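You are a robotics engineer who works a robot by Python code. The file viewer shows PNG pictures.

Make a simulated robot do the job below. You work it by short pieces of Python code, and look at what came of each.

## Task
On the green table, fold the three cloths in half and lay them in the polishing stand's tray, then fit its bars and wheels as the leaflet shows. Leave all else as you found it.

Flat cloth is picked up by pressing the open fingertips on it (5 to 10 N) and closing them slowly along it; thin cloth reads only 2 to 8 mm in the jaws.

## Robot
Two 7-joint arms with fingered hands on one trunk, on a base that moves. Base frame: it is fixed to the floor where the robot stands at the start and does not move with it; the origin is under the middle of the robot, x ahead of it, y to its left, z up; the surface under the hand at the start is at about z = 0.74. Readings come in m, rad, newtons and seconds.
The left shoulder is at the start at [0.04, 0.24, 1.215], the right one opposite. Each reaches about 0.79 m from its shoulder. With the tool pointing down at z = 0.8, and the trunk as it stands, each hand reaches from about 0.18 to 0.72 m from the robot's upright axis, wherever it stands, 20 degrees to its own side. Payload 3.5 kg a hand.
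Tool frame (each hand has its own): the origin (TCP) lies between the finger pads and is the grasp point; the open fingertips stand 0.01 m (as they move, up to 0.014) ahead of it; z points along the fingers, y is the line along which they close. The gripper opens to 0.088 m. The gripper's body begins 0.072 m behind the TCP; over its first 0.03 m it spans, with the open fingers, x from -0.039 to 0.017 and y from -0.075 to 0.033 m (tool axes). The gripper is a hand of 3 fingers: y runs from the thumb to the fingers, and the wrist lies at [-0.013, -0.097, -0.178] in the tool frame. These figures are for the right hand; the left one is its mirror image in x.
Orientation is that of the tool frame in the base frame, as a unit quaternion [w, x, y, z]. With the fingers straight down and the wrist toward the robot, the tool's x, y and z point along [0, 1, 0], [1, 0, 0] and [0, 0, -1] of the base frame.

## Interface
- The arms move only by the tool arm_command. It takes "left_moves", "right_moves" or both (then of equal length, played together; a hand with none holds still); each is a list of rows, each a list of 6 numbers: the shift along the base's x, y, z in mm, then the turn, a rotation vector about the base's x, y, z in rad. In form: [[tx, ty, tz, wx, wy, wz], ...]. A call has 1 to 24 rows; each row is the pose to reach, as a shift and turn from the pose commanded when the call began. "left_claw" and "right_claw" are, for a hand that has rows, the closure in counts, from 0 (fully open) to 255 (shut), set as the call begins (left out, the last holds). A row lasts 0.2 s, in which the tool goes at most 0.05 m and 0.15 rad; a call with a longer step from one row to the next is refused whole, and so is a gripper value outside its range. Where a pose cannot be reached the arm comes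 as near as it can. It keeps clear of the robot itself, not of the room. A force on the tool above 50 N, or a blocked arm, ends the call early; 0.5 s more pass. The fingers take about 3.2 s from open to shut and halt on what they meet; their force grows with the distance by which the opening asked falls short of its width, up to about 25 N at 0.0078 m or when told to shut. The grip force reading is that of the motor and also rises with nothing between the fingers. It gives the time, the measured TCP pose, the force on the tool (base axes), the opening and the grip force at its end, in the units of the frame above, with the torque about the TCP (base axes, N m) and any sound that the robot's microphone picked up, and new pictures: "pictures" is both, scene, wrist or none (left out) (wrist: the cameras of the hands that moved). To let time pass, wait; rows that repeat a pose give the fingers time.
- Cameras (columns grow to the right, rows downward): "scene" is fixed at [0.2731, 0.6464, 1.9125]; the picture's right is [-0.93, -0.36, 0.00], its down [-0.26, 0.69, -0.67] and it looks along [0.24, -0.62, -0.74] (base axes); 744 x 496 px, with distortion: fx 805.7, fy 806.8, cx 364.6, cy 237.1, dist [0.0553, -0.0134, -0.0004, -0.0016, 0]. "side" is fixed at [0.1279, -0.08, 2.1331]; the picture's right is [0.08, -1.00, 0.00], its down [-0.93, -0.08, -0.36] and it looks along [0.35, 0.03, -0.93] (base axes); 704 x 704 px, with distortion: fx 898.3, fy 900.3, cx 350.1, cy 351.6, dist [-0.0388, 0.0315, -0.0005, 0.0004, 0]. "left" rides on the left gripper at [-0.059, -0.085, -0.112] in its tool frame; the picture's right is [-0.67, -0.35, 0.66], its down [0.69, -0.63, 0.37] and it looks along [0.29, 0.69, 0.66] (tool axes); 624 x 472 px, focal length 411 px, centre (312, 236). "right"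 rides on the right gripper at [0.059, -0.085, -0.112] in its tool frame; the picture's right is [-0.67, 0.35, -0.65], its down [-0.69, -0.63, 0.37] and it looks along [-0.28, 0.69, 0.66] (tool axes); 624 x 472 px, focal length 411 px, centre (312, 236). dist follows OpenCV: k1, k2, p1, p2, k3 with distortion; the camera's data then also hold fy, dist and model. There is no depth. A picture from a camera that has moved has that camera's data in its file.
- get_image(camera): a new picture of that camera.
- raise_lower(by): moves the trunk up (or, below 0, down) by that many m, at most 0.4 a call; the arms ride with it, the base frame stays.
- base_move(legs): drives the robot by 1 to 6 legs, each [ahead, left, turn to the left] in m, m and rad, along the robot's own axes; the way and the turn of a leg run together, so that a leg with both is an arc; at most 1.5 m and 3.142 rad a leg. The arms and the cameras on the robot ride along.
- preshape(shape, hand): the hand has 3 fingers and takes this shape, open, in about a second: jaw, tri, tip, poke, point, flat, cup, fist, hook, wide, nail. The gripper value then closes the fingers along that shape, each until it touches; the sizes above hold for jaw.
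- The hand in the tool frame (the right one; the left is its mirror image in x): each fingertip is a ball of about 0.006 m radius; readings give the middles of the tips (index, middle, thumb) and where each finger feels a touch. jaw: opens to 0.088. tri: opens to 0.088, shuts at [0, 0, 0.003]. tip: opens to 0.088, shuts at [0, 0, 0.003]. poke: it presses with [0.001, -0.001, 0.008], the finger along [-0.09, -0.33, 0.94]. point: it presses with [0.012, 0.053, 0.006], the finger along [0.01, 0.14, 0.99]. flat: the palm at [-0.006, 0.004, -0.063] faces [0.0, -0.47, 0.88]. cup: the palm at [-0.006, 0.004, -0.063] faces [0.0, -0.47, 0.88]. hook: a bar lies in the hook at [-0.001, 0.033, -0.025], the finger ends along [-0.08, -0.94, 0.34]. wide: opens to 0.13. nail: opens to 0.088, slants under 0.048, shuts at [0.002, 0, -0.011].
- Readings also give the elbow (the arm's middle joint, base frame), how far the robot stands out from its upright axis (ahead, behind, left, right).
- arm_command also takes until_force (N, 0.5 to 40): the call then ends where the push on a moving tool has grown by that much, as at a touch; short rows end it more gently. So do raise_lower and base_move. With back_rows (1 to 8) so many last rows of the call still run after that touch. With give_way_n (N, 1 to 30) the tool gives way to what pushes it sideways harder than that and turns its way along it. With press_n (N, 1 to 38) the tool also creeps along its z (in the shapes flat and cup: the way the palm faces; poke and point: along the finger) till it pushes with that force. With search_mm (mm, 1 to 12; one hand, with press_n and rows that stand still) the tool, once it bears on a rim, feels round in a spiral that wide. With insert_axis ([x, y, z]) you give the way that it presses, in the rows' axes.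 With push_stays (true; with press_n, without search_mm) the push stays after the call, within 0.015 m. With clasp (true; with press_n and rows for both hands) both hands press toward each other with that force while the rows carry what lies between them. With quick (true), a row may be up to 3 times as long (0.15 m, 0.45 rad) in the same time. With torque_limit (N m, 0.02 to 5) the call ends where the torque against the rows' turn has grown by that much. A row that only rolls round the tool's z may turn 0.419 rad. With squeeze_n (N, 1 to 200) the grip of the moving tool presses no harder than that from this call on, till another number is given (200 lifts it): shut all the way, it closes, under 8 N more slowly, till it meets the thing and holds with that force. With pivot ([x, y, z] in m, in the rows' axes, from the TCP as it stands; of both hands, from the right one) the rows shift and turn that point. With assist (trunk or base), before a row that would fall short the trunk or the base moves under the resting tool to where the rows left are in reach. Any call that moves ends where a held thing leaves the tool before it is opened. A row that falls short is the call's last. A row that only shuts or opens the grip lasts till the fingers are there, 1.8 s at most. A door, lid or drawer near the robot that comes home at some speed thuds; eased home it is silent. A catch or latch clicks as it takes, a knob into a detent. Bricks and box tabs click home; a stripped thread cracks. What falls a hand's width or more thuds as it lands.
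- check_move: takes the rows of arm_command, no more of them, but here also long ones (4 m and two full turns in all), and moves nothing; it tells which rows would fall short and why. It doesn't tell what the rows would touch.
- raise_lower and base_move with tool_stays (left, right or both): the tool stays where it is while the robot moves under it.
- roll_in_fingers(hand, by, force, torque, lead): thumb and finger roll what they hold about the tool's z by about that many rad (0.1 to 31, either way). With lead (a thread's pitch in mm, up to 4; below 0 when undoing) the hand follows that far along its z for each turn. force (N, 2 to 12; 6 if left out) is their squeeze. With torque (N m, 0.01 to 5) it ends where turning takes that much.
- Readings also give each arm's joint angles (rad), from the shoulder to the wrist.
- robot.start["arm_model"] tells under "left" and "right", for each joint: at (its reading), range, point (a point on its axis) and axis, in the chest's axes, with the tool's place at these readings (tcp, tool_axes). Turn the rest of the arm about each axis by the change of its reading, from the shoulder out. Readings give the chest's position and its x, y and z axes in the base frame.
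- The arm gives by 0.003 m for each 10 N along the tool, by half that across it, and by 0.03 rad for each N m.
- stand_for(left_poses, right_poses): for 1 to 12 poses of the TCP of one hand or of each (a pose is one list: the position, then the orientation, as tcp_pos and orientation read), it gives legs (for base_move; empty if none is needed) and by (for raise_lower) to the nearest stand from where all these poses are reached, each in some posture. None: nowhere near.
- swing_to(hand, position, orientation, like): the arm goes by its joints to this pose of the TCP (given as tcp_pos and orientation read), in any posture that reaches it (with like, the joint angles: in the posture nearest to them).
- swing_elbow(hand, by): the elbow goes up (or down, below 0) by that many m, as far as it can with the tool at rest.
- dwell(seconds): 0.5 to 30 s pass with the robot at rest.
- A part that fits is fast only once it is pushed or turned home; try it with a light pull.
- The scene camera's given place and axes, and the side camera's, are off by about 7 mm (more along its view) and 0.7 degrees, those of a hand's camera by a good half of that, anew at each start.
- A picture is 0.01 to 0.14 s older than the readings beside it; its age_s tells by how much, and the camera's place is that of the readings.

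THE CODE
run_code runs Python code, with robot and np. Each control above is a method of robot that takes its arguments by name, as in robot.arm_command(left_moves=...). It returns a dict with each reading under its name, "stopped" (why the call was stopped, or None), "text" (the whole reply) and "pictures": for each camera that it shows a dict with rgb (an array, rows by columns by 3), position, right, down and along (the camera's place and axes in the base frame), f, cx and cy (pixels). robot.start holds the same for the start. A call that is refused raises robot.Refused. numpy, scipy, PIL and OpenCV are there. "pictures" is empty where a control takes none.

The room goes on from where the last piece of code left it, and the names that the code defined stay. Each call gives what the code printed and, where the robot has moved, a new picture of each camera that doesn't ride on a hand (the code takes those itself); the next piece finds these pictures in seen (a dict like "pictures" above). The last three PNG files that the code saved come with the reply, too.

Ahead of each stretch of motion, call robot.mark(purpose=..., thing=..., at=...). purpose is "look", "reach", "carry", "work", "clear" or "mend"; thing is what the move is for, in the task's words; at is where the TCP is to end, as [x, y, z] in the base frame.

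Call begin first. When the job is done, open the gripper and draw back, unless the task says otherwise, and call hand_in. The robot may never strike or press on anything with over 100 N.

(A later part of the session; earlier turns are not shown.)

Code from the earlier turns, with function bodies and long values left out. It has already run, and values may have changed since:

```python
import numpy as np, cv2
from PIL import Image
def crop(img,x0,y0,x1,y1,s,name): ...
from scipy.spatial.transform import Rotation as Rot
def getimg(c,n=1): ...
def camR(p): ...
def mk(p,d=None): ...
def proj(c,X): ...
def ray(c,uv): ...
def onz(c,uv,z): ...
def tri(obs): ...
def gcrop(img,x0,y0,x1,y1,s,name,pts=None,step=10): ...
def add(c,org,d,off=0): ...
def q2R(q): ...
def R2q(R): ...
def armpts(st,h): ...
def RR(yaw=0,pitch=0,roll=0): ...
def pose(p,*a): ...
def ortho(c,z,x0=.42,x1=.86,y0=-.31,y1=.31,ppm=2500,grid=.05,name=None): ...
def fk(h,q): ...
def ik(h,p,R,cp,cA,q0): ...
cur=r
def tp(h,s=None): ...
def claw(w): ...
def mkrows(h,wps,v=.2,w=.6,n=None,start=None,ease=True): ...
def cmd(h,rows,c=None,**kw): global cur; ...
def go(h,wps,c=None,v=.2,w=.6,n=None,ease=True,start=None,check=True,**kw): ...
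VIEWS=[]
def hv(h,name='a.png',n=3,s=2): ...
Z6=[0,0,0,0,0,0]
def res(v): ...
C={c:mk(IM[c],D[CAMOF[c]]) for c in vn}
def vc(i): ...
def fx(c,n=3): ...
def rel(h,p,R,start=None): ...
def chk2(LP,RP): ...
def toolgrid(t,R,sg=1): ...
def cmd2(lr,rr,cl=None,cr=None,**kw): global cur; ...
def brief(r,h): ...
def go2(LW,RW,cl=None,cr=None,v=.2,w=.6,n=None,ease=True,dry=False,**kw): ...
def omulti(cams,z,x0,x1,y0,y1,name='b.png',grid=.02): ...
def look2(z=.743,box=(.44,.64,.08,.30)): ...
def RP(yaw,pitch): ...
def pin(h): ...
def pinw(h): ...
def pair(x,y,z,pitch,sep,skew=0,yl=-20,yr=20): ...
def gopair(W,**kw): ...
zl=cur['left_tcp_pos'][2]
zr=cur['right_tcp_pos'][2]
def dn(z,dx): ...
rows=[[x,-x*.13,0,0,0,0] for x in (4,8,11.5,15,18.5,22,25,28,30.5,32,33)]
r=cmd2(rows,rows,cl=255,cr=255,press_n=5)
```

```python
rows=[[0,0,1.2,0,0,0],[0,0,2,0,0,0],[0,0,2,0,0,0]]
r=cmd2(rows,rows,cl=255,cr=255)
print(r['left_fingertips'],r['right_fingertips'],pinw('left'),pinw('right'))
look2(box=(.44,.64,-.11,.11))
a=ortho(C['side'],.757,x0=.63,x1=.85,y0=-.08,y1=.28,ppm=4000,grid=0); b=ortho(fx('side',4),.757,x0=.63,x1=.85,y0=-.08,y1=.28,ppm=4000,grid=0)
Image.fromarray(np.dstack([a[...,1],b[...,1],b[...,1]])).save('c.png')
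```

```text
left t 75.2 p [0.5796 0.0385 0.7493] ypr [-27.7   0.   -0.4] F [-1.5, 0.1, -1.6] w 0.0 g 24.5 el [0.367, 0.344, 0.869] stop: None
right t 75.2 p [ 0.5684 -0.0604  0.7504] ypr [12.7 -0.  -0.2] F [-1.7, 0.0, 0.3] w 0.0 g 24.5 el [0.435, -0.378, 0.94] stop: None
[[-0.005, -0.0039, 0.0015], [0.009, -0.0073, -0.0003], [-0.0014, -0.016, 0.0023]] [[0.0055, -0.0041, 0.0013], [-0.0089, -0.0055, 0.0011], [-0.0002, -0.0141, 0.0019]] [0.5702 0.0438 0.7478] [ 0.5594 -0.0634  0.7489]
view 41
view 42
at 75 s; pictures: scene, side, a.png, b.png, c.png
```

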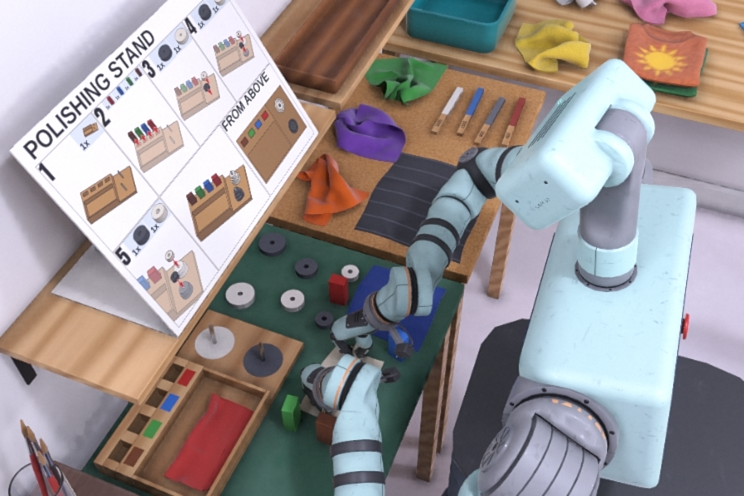

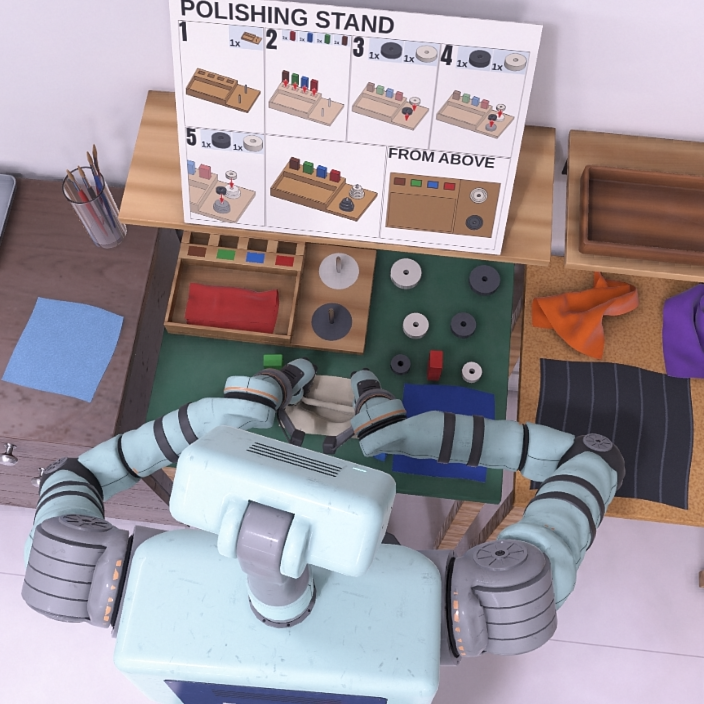

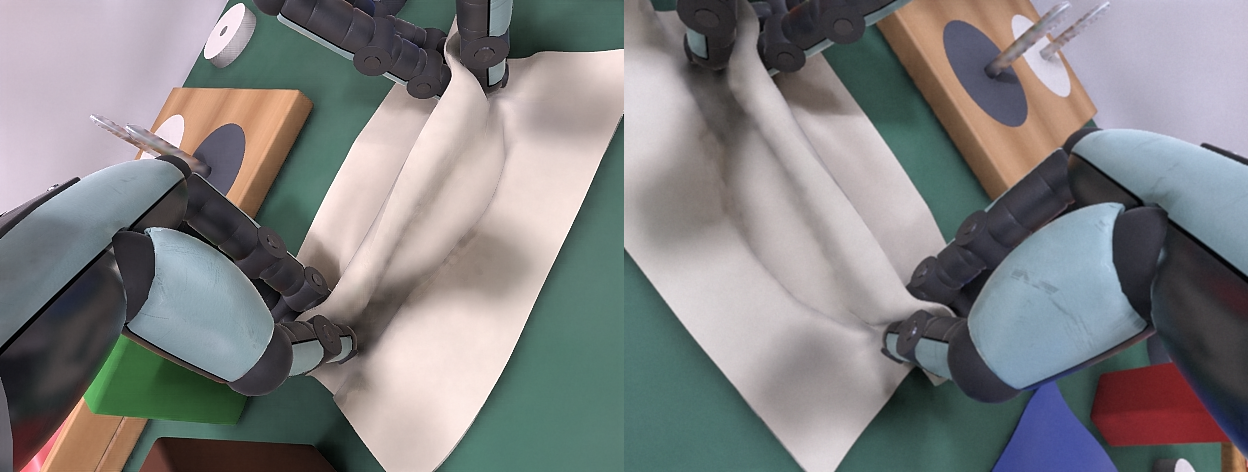

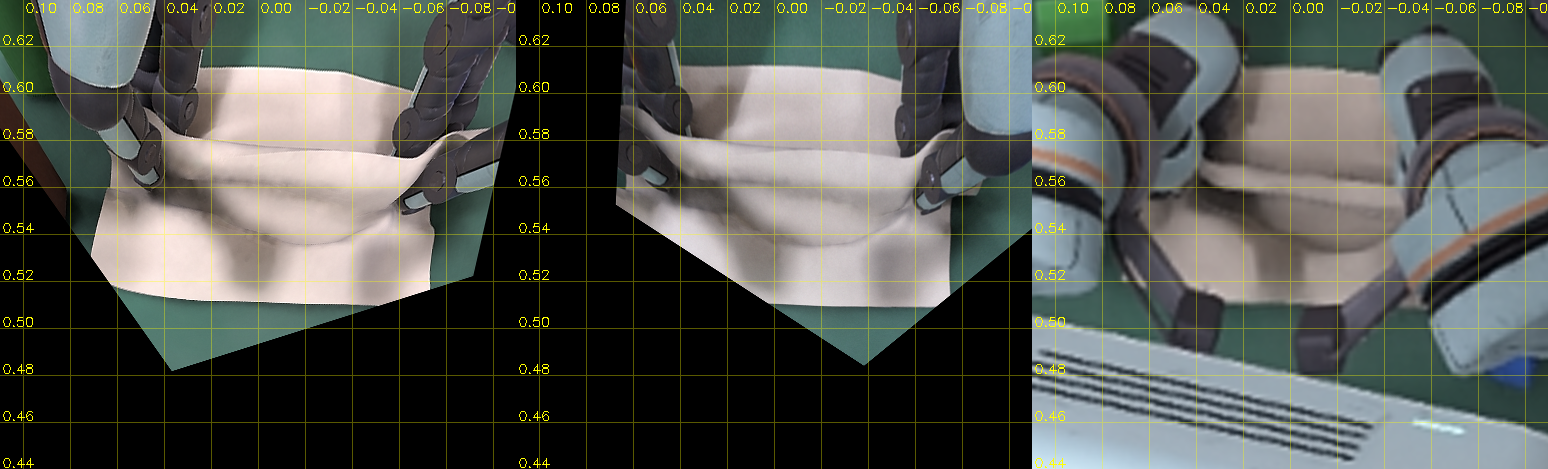

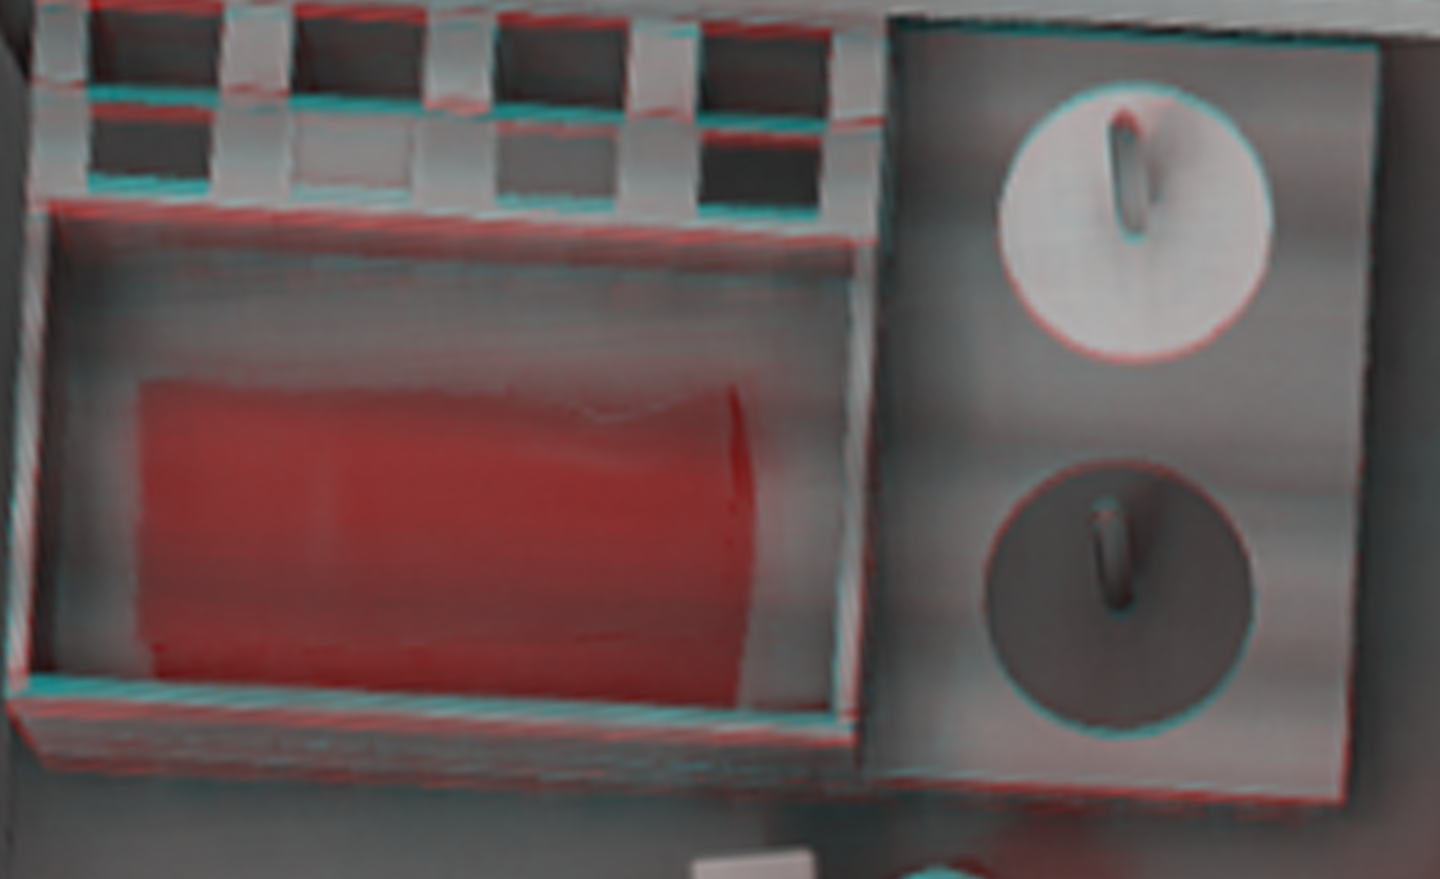

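```python
PIN={h:pin(h) for h in('left','right')}
robot.mark(purpose='carry',thing='cream cloth',at=[.645,.225,.858])
r=gopair([(.565,-.01,.79,0,.109,.011,-27.5,12.5),(.572,-.004,.842,2,.111,.010,-27,13),(.585,.035,.873,5,.113,.008,-25,15),(.61,.125,.873,7,.113,.005,-22,18),(.635,.174,.858,6,.113,.004,-22,18)],v=.13)
look2(box=None)
```

```text
left t 78.7 p [0.647  0.2279 0.8601] ypr [-22.1   5.8   2.6] F [-1.8, -0.2, -1.3] w 0.0 g 24.6 el [0.337, 0.45, 0.928] stop: None
right t 78.7 p [0.6411 0.1237 0.8609] ypr [18.1  5.8 -1.7] F [0.3, 0.8, -2.2] w 0.0 g 25.4 el [0.512, -0.205, 0.994] stop: None
view 43
view 44
at 79 s; pictures: scene, side, a.png
```

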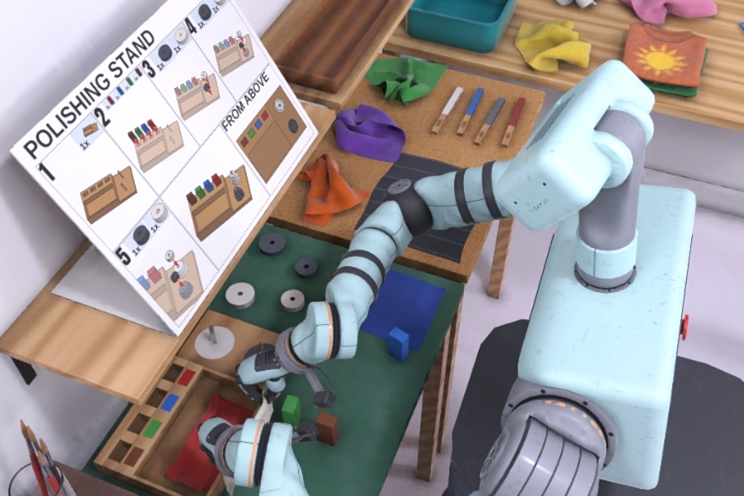

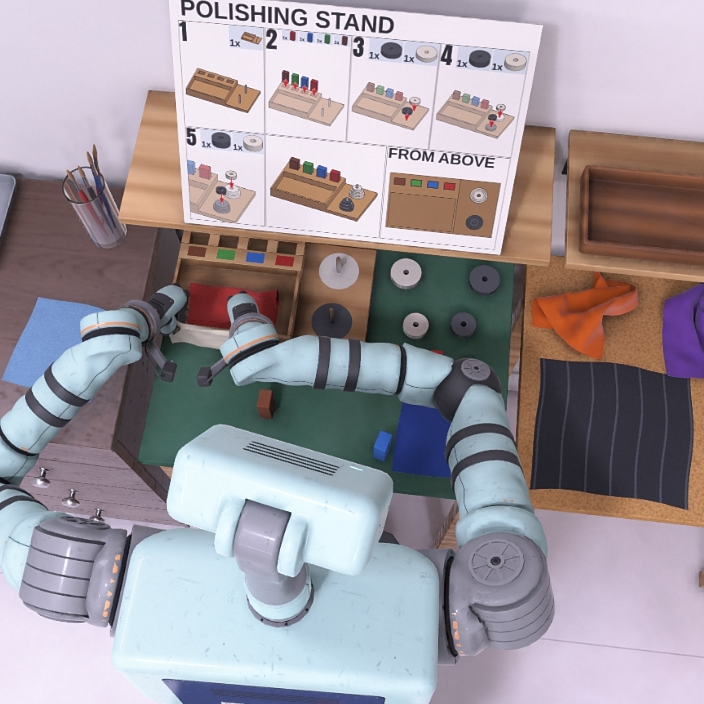

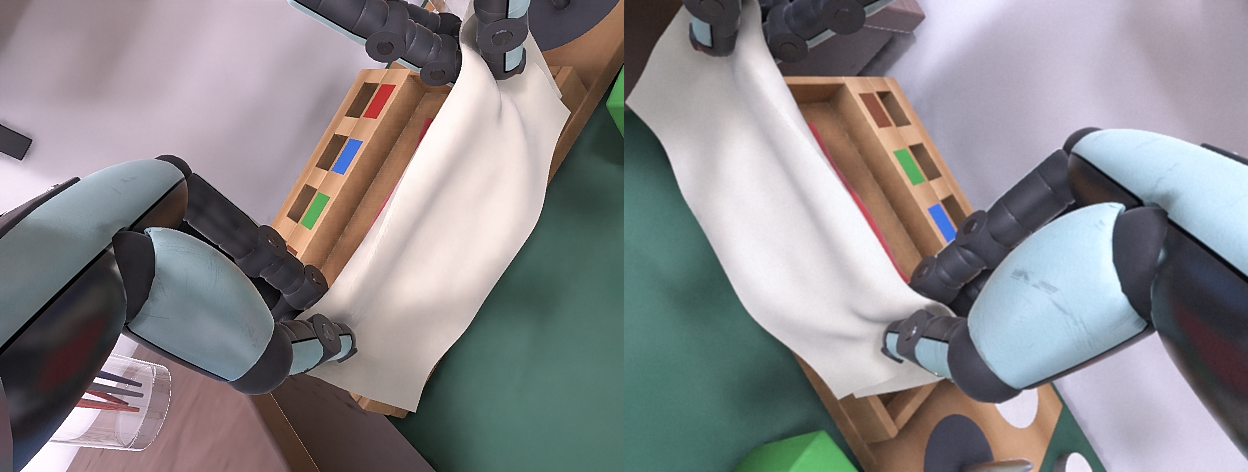

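```python
robot.mark(purpose='carry',thing='cream cloth',at=[.75,.222,.785])
r=gopair([(.648,.177,.818,4,.113,.004,-22,18),(.68,.175,.806,2,.113,.004,-22,18),(.712,.171,.799,0,.113,.004,-22,18),(.738,.168,.784,-4,.113,.004,-22,18)],v=.08)
look2(z=.765,box=(.63,.83,.05,.28))
```

```text
left t 81.6 p [0.7501 0.2191 0.7849] ypr [-21.9  -3.8  -1.6] F [0.8, -1.8, 0.1] w 0.0 g 24.8 el [0.417, 0.388, 0.93] stop: None
right t 81.6 p [0.7452 0.1142 0.784 ] ypr [17.9 -3.5  1.1] F [-1.2, 2.1, 0.8] w 0.0 g 25.1 el [0.512, -0.17, 1.006] stop: None
view 45
view 46
at 82 s; pictures: scene, side, a.png, b.png
```

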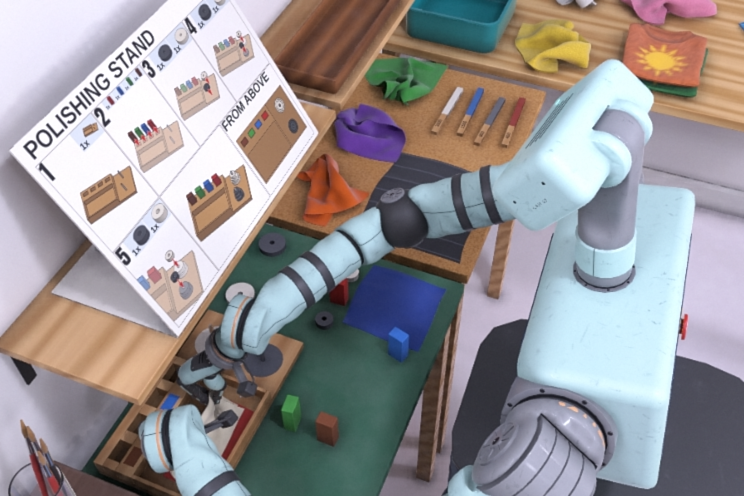

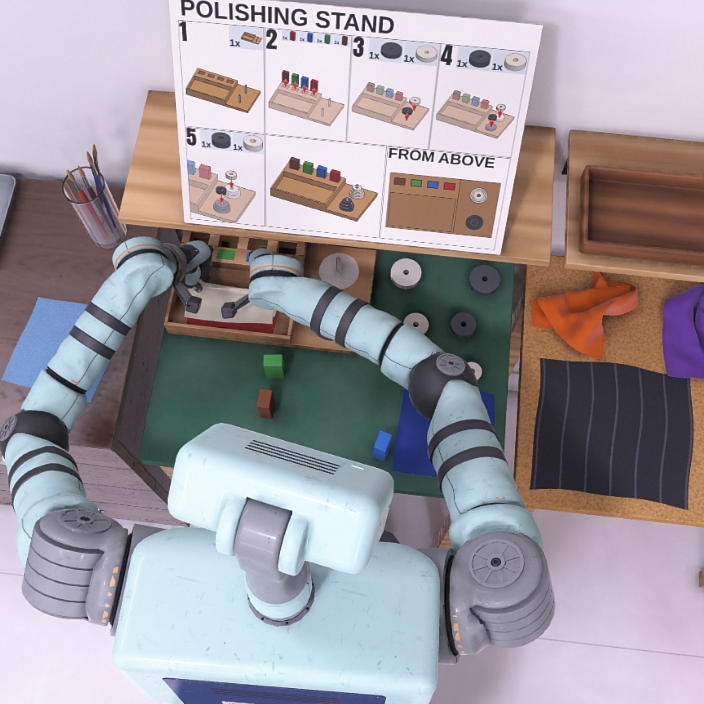

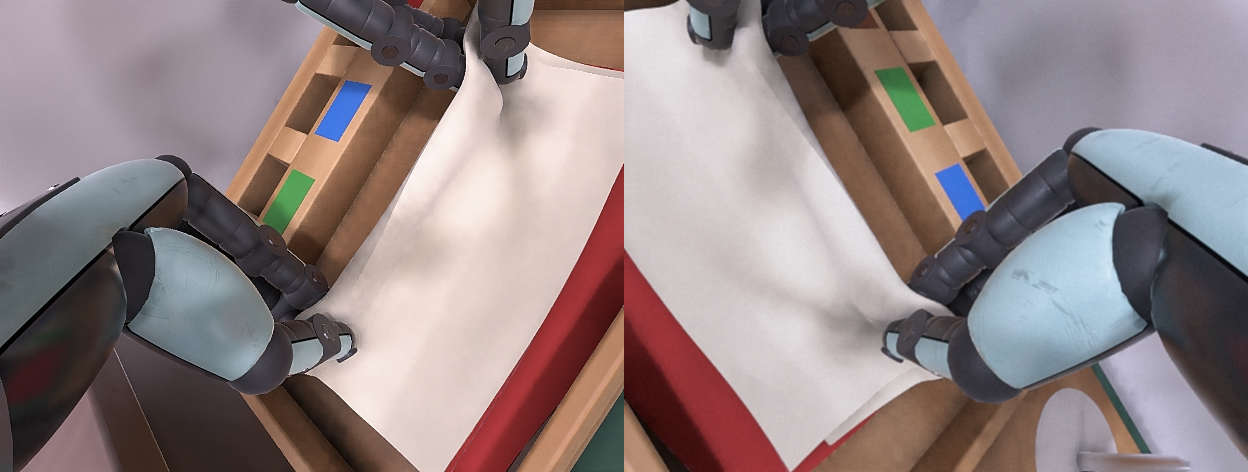

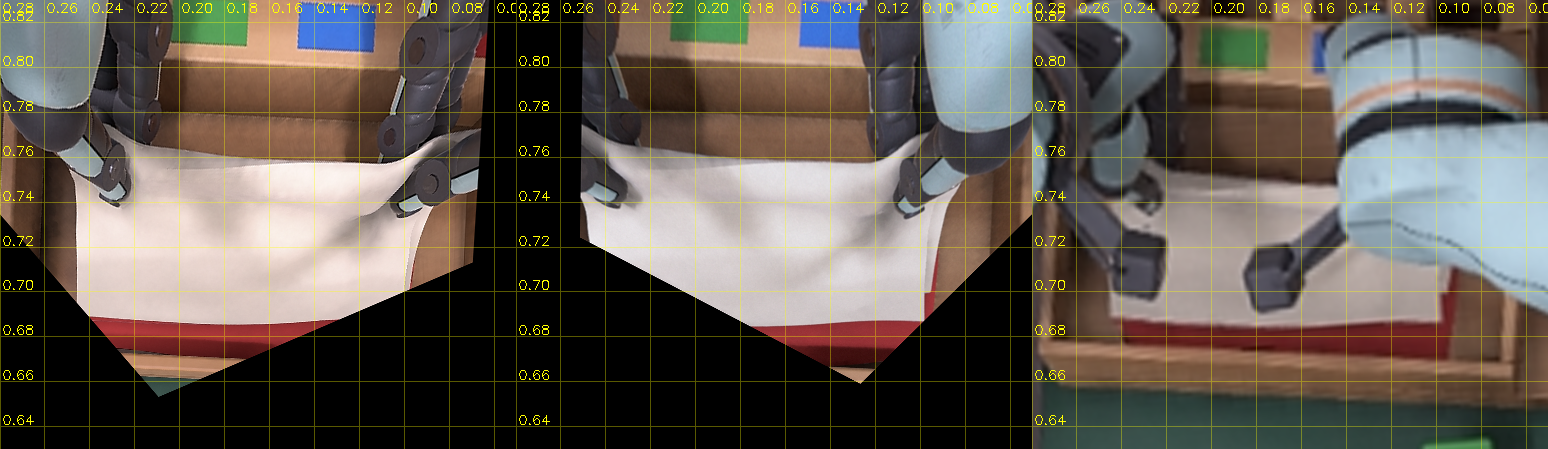

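```python
robot.mark(purpose='clear',thing='cream cloth',at=[.74,.219,.83])
rows=[[0,0,1,0,0,0],[0,0,3,0,0,0],[0,0,5,0,0,0],[0,0,8,0,0,0],[0,0,13,0,0,0],[-1,0,22,0,0,0],[-4,0,32,0,0,0],[-8,0,40,0,0,0]]
r=cmd2(rows,rows,cl=claw(.030),cr=claw(.030))
look2(z=.767,box=(.63,.83,.05,.28))
```

```text
left t 84.3 p [0.7416 0.2194 0.8243] ypr [-21.9  -3.7  -1.6] F [0.7, -1.0, -2.0] w 0.0293 g 0.0 el [0.421, 0.401, 0.943] stop: None
right t 84.3 p [0.7364 0.1127 0.8244] ypr [17.9 -3.6  1.1] F [0.2, -0.4, -1.7] w 0.0316 g 0.2 el [0.522, -0.184, 1.022] stop: None
view 47
view 48
at 84 s; pictures: scene, side, a.png, b.png
```

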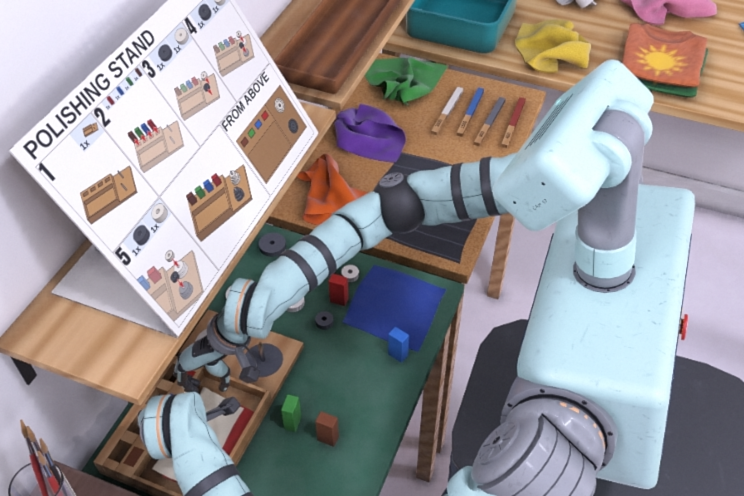

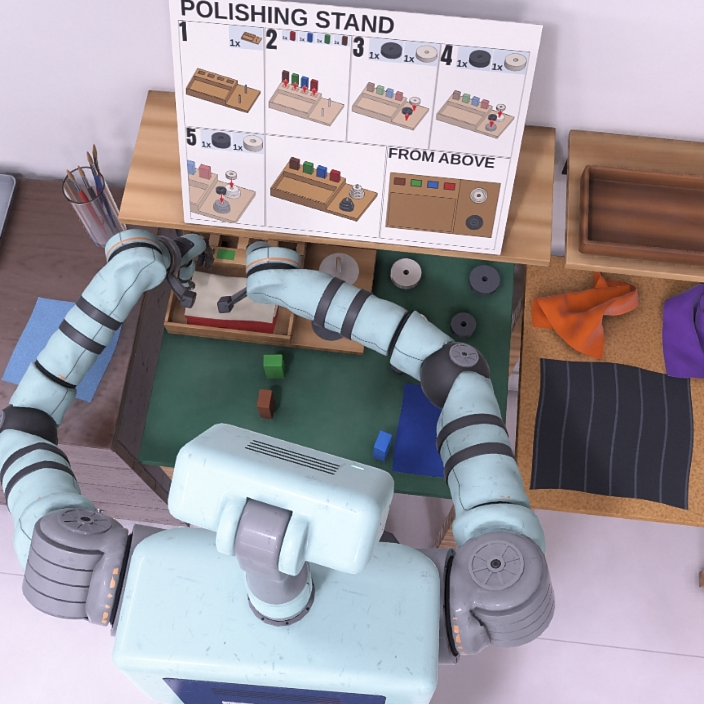

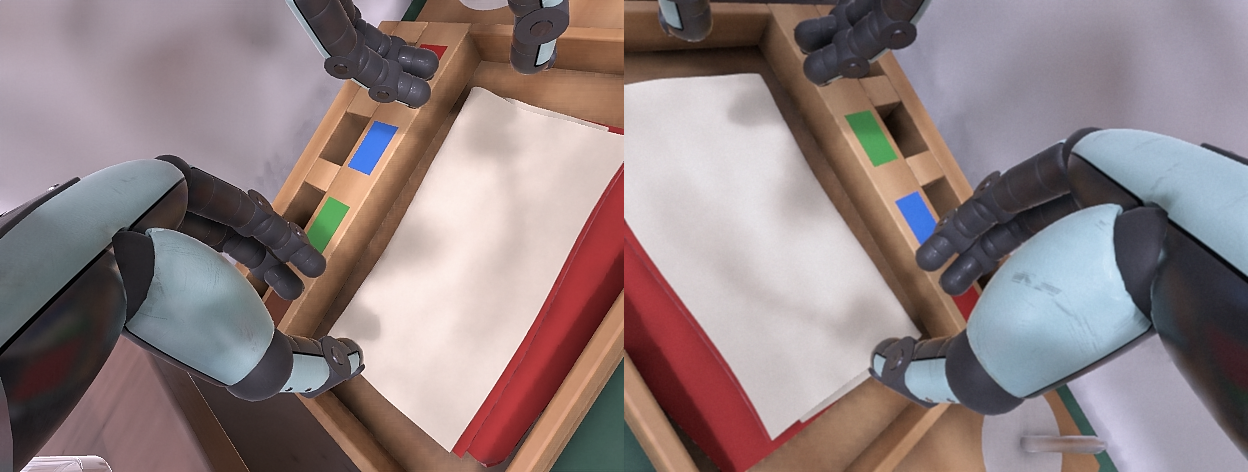

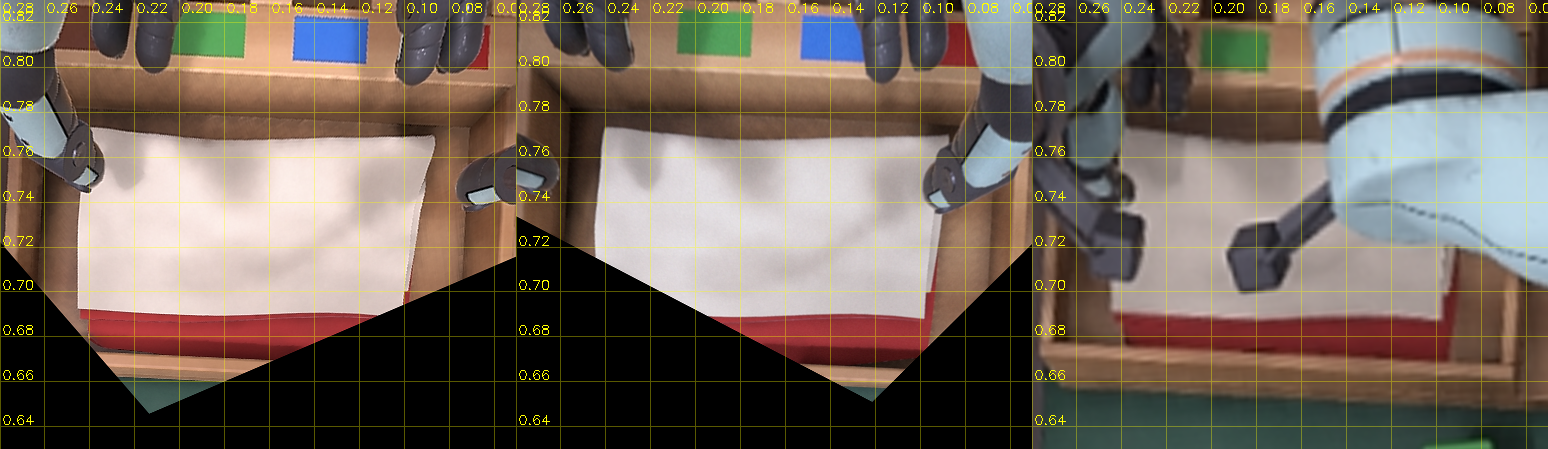

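```python
def simpath(h,W,s=None,n=14):
    s=s or cur; p0,R0=tp(h,s); rows=mkrows(h,W,n=n,start=(p0,R0)); q=np.array(s[h+'_joint angles']); out=[]
    for rw in rows:
        q,e,el=ik(h,p0+rw[:3]/1000,Rot.from_rotvec(rw[3:]).as_matrix()@R0,np.array(s['chest position']),np.array(s['chest axes']),q)
        pts=np.array(s['chest position'])+fk(h,q)[2]@np.array(s['chest axes']); out.append((el,pts[5],e,q.copy()))
    return out
def dbox(p,lo,hi): return np.linalg.norm(np.maximum(0,np.maximum(np.array(lo)-p,p-np.array(hi))))
DRES=([.44,.30,0],[1,1,.825]); SHELF=([.683,-.31,1.063],[.9,.285,1.4])
def clear(h,W,s=None):
    o=simpath(h,W,s); seg=lambda a,b:[a+(b-a)*t for t in np.linspace(0,1,7)]
    print(h,'dresser',min(dbox(p,*DRES) for el,w,_,_ in o for p in seg(el,w)).round(3),'shelf',min(dbox(p,*SHELF) for el,w,_,_ in o for p in seg(el,w)).round(3),'min elbow z',min(el[2] for el,*_ in o).round(3),'last elbow',o[-1][0],'err',round(max(e for _,_,e,_ in o),4),'q',o[-1][3].round(2))
clear('left',[((.63,.11,.858),RR(-24,1)),((.556,.047,.835),RR(-27.5,.3)),((.5465,.043,.765),RR(-27.5,.3))],VIEWS[35][2])
LW=[((.69,.16,.858),RR(-21,1)),((.60,-.03,.862),RR(-20,1)),((.542,-.142,.84),RR(-19,.3)),((.534,-.149,.765),RR(-19,.3))]
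RW=[((.688,.055,.858),RR(18,1)),((.60,-.133,.862),RR(19,1)),((.538,-.242,.84),RR(19,.3)),((.530,-.249,.765),RR(19,.3))]
clear('left',LW);clear('right',RW); _=go2(LW,RW,dry=True)
```

```text
left dresser 0.073 shelf 0.085 min elbow z 0.864 last elbow [0.3564 0.3534 0.8642] err 0.0 q [ 0.52  0.5  -0.86  2.18  0.72 -1.72  1.22]
left dresser 0.078 shelf 0.057 min elbow z 0.893 last elbow [0.4298 0.1775 0.8932] err 0.0 q [ 0.9  -0.01 -1.19  1.65  0.69 -1.93  1.79]
right dresser 0.311 shelf 0.063 min elbow z 1.012 last elbow [ 0.2768 -0.5174  1.0127] err 0.0002 q [ 0.24  1.27 -0.67  2.35  0.7  -1.07  1.19]
16 every row is in reach
left fingertips at the last pose, as now bent (base frame): [[0.552, -0.161, 0.762], [0.557, -0.148, 0.763], [0.513, -0.142, 0.764]]
right fingertips at the last pose, as now bent (base frame): [[0.549, -0.237, 0.762], [0.554, -0.25, 0.762], [0.509, -0.256, 0.763]]
at 84 s; pictures: scene, side
```

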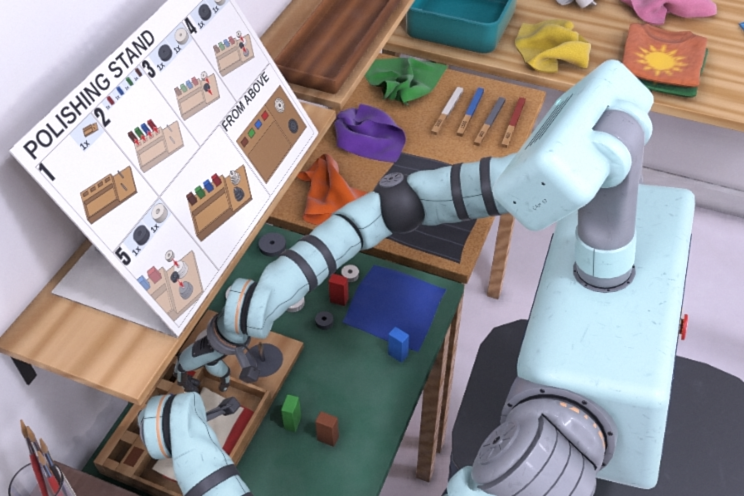

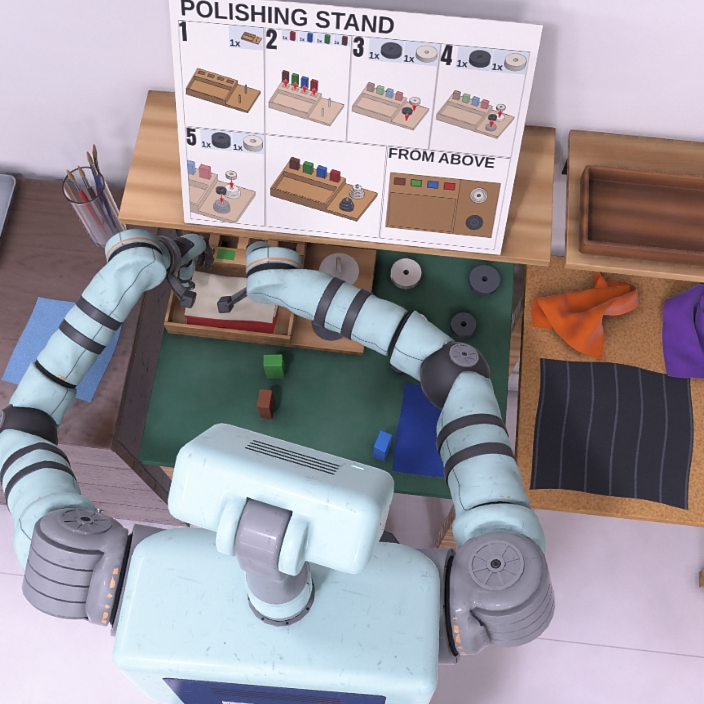

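```python
LW=[((.695,.17,.843),RR(-21,5)),((.60,-.03,.858),RR(-20,3)),((.542,-.142,.84),RR(-19,.3)),((.534,-.149,.765),RR(-19,.3))]
RW=[((.692,.065,.843),RR(18,5)),((.60,-.133,.858),RR(19,3)),((.538,-.242,.84),RR(19,.3)),((.530,-.249,.765),RR(19,.3))]
clear('left',LW)
robot.mark(purpose='reach',thing='blue cloth',at=[.534,-.149,.765])
r=go2(LW,RW,cl=claw(.055),cr=claw(.055),v=.19)
look2(box=(.44,.64,-.30,-.08))
```

```text
left dresser 0.063 shelf 0.068 min elbow z 0.881 last elbow [0.4118 0.1734 0.8805] err 0.0 q [ 0.83 -0.04 -1.13  1.65  0.62 -1.93  1.7 ]
left t 88.8 p [ 0.5342 -0.1492  0.7662] ypr [-19.1   0.3   0.1] F [0.9, 0.5, -2.6] w 0.0542 g 0.1 el [0.444, 0.181, 0.907] stop: None
right t 88.8 p [ 0.5308 -0.2491  0.7653] ypr [19.   0.2  0.3] F [0.2, -0.7, -1.3] w 0.0528 g 0.0 el [0.315, -0.524, 1.058] stop: None
view 49
view 50
at 89 s; pictures: scene, side, a.png, b.png
```

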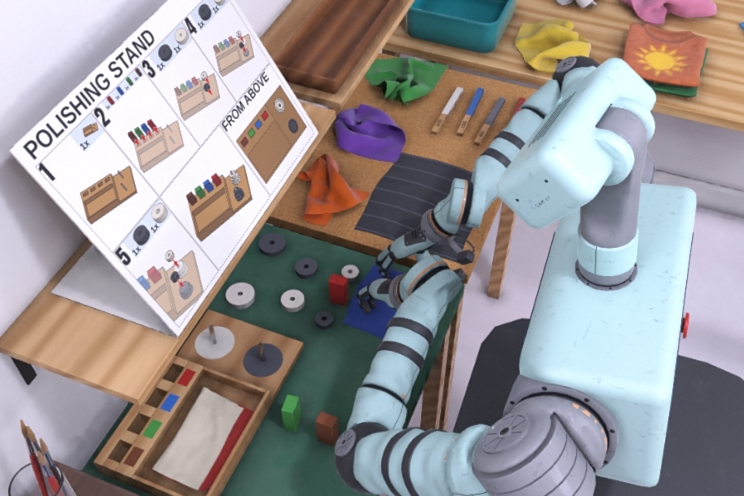

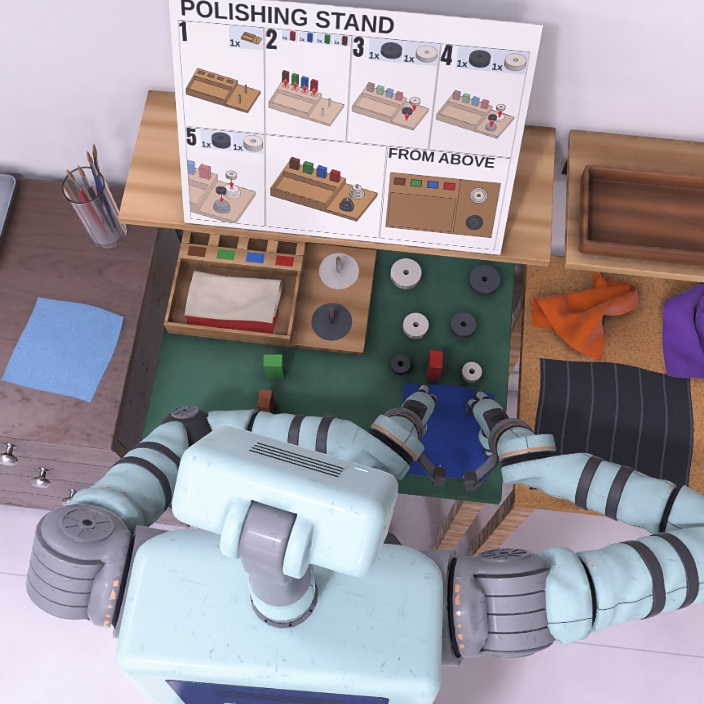

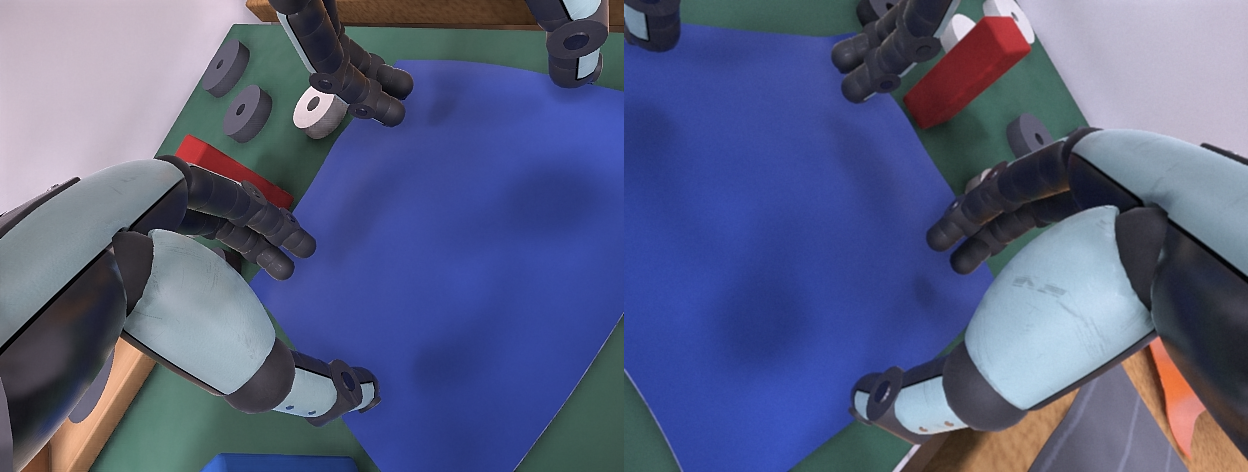

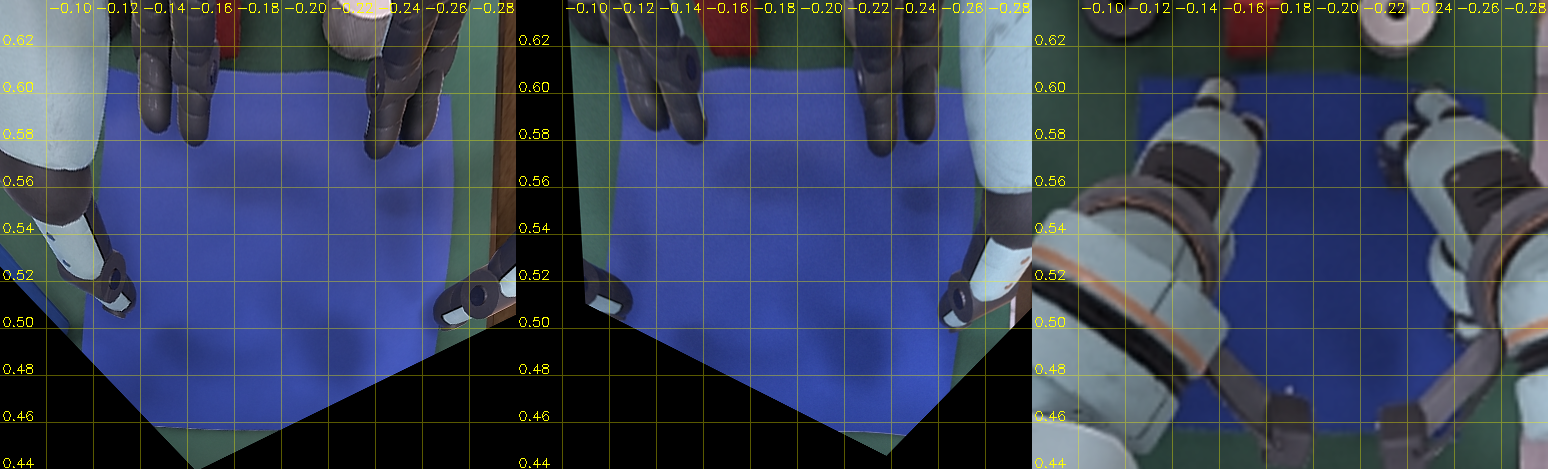

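```python
robot.mark(purpose='work',thing='blue cloth',at=[.561,-.151,.750])
zl=cur['left_tcp_pos'][2]; zr=cur['right_tcp_pos'][2]
r=cmd2(dn(zl+.0005,0),dn(zr,-.5))
r=cmd2([Z6]*3,[Z6]*3,press_n=5)
rows=[[x,-x*.06,0,0,0,0] for x in (3.5,7,10,13,16,19,21.5,24,26,27)]
r=cmd2(rows,rows,cl=255,cr=255,press_n=5)
print(r['left_fingertips'],r['right_fingertips'])
if r['stopped'] is None:
    rows=[[0,0,1.2,0,0,0],[0,0,2,0,0,0],[0,0,2,0,0,0]]
    r=cmd2(rows,rows,cl=255,cr=255)
    print(r['left_fingertips'],r['right_fingertips'],pinw('left'),pinw('right'))
look2(box=(.44,.64,-.30,-.08))
```

```text
left t 90.0 p [ 0.5339 -0.1497  0.7514] ypr [-19.1   0.3   0.1] F [1.1, 0.3, 1.0] w 0.0542 g 0.1 el [0.442, 0.182, 0.905] stop: None
right t 90.0 p [ 0.5306 -0.2487  0.7522] ypr [19.   0.2  0.3] F [0.1, 0.0, 0.6] w 0.0528 g 0.2 el [0.314, -0.522, 1.048] stop: None
left t 91.1 p [ 0.534  -0.1496  0.75  ] ypr [-19.1   0.4   0.1] F [2.9, 0.0, 4.0] w 0.0545 g 0.0 el [0.442, 0.182, 0.905] stop: None
    left_mean force : [1.88, -0.16, 1.97]
right t 91.1 p [ 0.5305 -0.2487  0.7499] ypr [19.   0.3  0.2] F [-0.2, -0.8, 6.4] w 0.0528 g 0.1 el [0.314, -0.522, 1.046] stop: None
    right_mean force : [-0.29, -0.4, 2.65]
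left t 93.6 p [ 0.5602 -0.1514  0.7502] ypr [-19.2   0.1  -0.1] F [-0.4, 1.4, 2.7] w 0.011 g 13.4 el [0.452, 0.18, 0.915] stop: None
right t 93.6 p [ 0.5579 -0.2489  0.7503] ypr [19.   0.4  0.4] F [1.7, 2.9, 6.0] w 0.0238 g 0.3 el [0.328, -0.517, 1.043] stop: None
[[-0.0047, 0.0103, 0.0028], [0.0085, 0.0008, 0.0028], [-0.0005, -0.0215, 0.0031]] [[0.0062, 0.0012, 0.003], [-0.0089, 0.0047, 0.0029], [-0.0001, -0.0357, 0.0022]]
left t 94.7 p [ 0.561  -0.1511  0.7501] ypr [-19.1   0.3   0.1] F [2.7, 1.5, -1.3] w 0.0 g 25.5 el [0.451, 0.181, 0.914] stop: None
right t 94.7 p [ 0.5575 -0.2502  0.75  ] ypr [19.   0.2  0.3] F [-0.2, 0.6, 0.2] w 0.0 g 25.5 el [0.328, -0.517, 1.044] stop: None
[[-0.0048, 0.003, 0.0027], [0.0083, -0.0028, 0.0023], [-0.0015, -0.0084, 0.0008]] [[0.0044, -0.0043, 0.0006], [-0.0083, -0.0088, -0.0013], [0.0021, -0.016, 0.0021]] [ 0.5571 -0.1496  0.7484] [ 0.5468 -0.2538  0.7491]
view 51
view 52
at 95 s; pictures: scene, side, a.png, b.png
```

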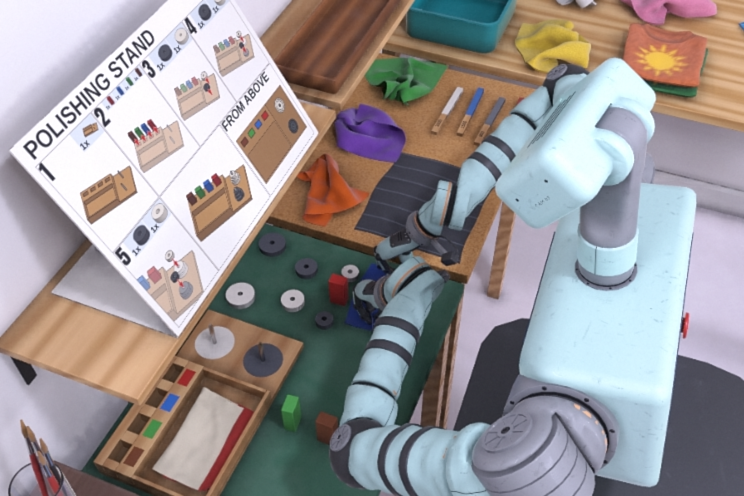

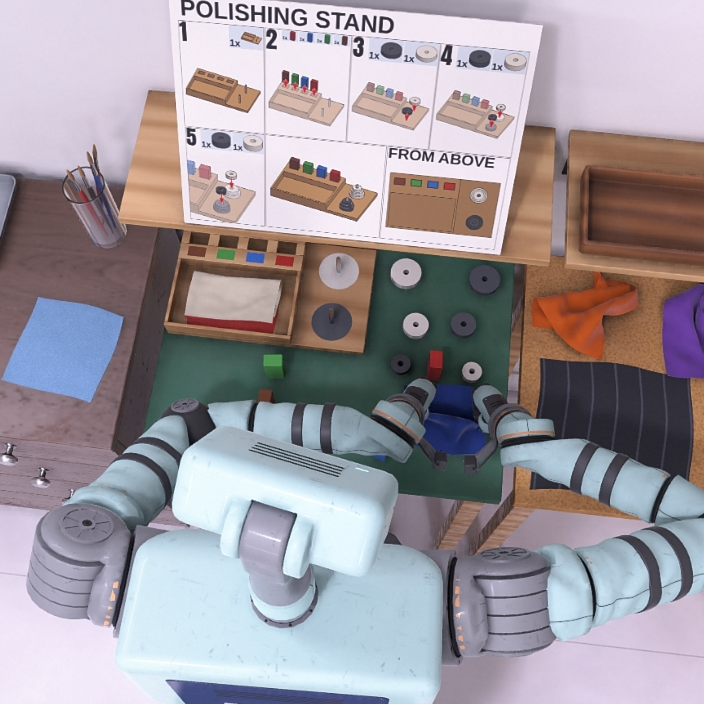

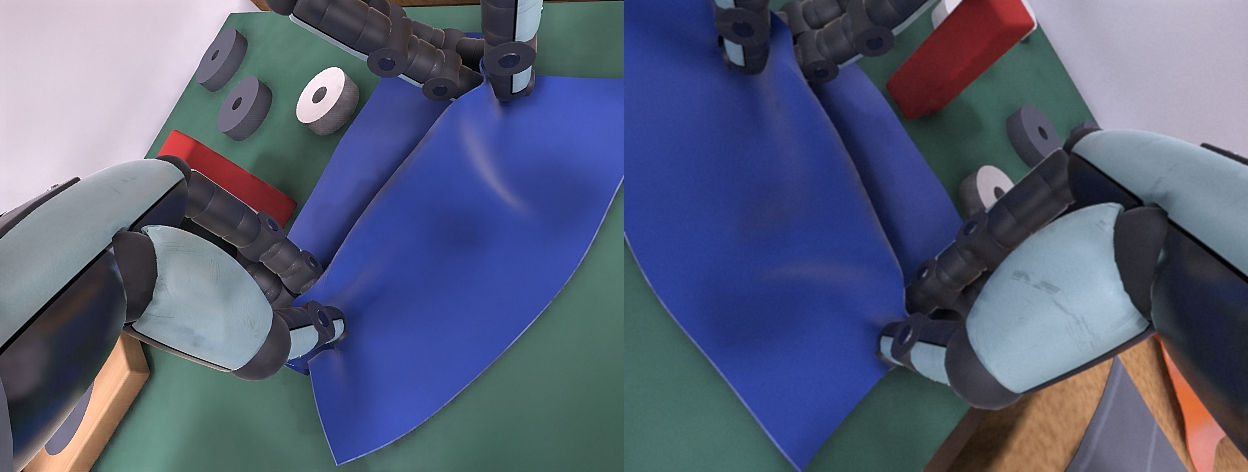

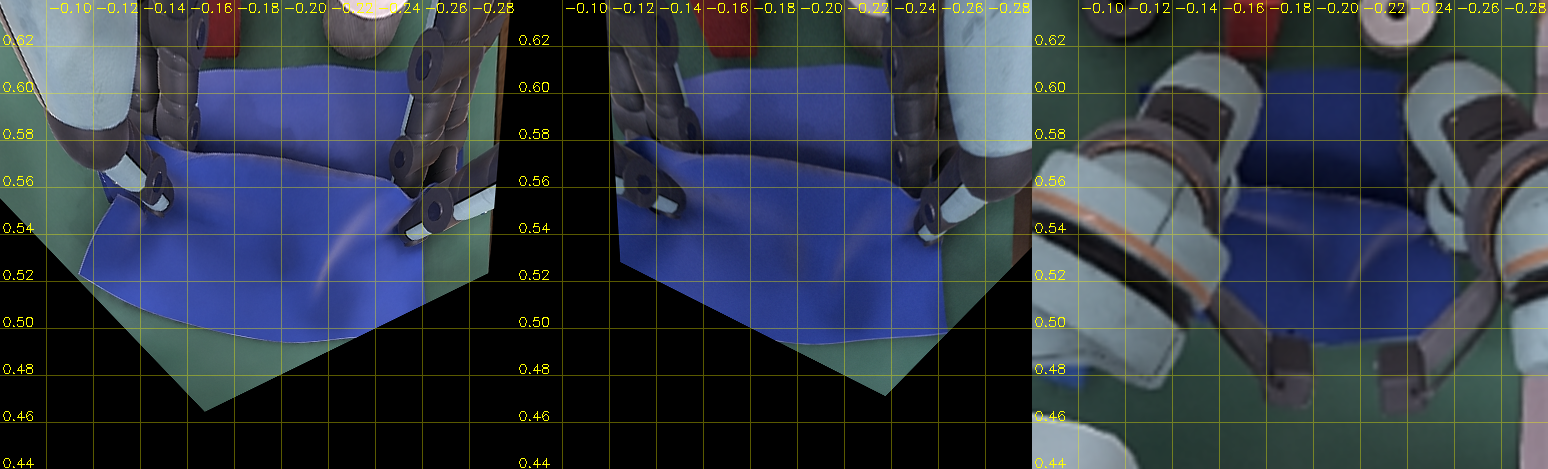

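```python
PIN={h:pin(h) for h in('left','right')}
robot.mark(purpose='carry',thing='blue cloth',at=[.64,.228,.865])
W=[(.552,-.2017,.79,0,.106,.010,-19,19),(.558,-.198,.845,1,.108,.009,-20,19),(.575,-.15,.879,3,.110,.007,-21,19),(.595,0,.879,6,.111,.005,-22,18),(.613,.125,.877,7,.111,.004,-22,18),(.633,.175,.863,6,.111,.004,-22,18)]
ps=[pair(*w) for w in W]; clear('left',[p[0] for p in ps]); clear('right',[p[1] for p in ps])
r=gopair(W,v=.16)
look2(box=None)
```

```text
left dresser 0.102 shelf 0.151 min elbow z 0.918 last elbow [0.346  0.4885 0.9898] err 0.0001 q [ 0.53  1.1  -0.45  2.21  1.13 -1.35  0.97]
right dresser 0.302 shelf 0.151 min elbow z 1.009 last elbow [ 0.5222 -0.2054  1.0126] err 0.0 q [ 1.35  0.23 -1.2   1.65  1.01 -1.81  1.85]
left t 100.1 p [0.639  0.2302 0.8647] ypr [-22.2   5.4   2.3] F [-0.3, -1.9, 0.3] w 0.0 g 25.1 el [0.347, 0.492, 0.996] stop: None
right t 100.1 p [0.6407 0.123  0.8639] ypr [18.   5.6 -2.2] F [1.7, 2.2, -0.2] w 0.0 g 25.1 el [0.522, -0.206, 1.015] stop: None
view 53
view 54
at 100 s; pictures: scene, side, a.png
```

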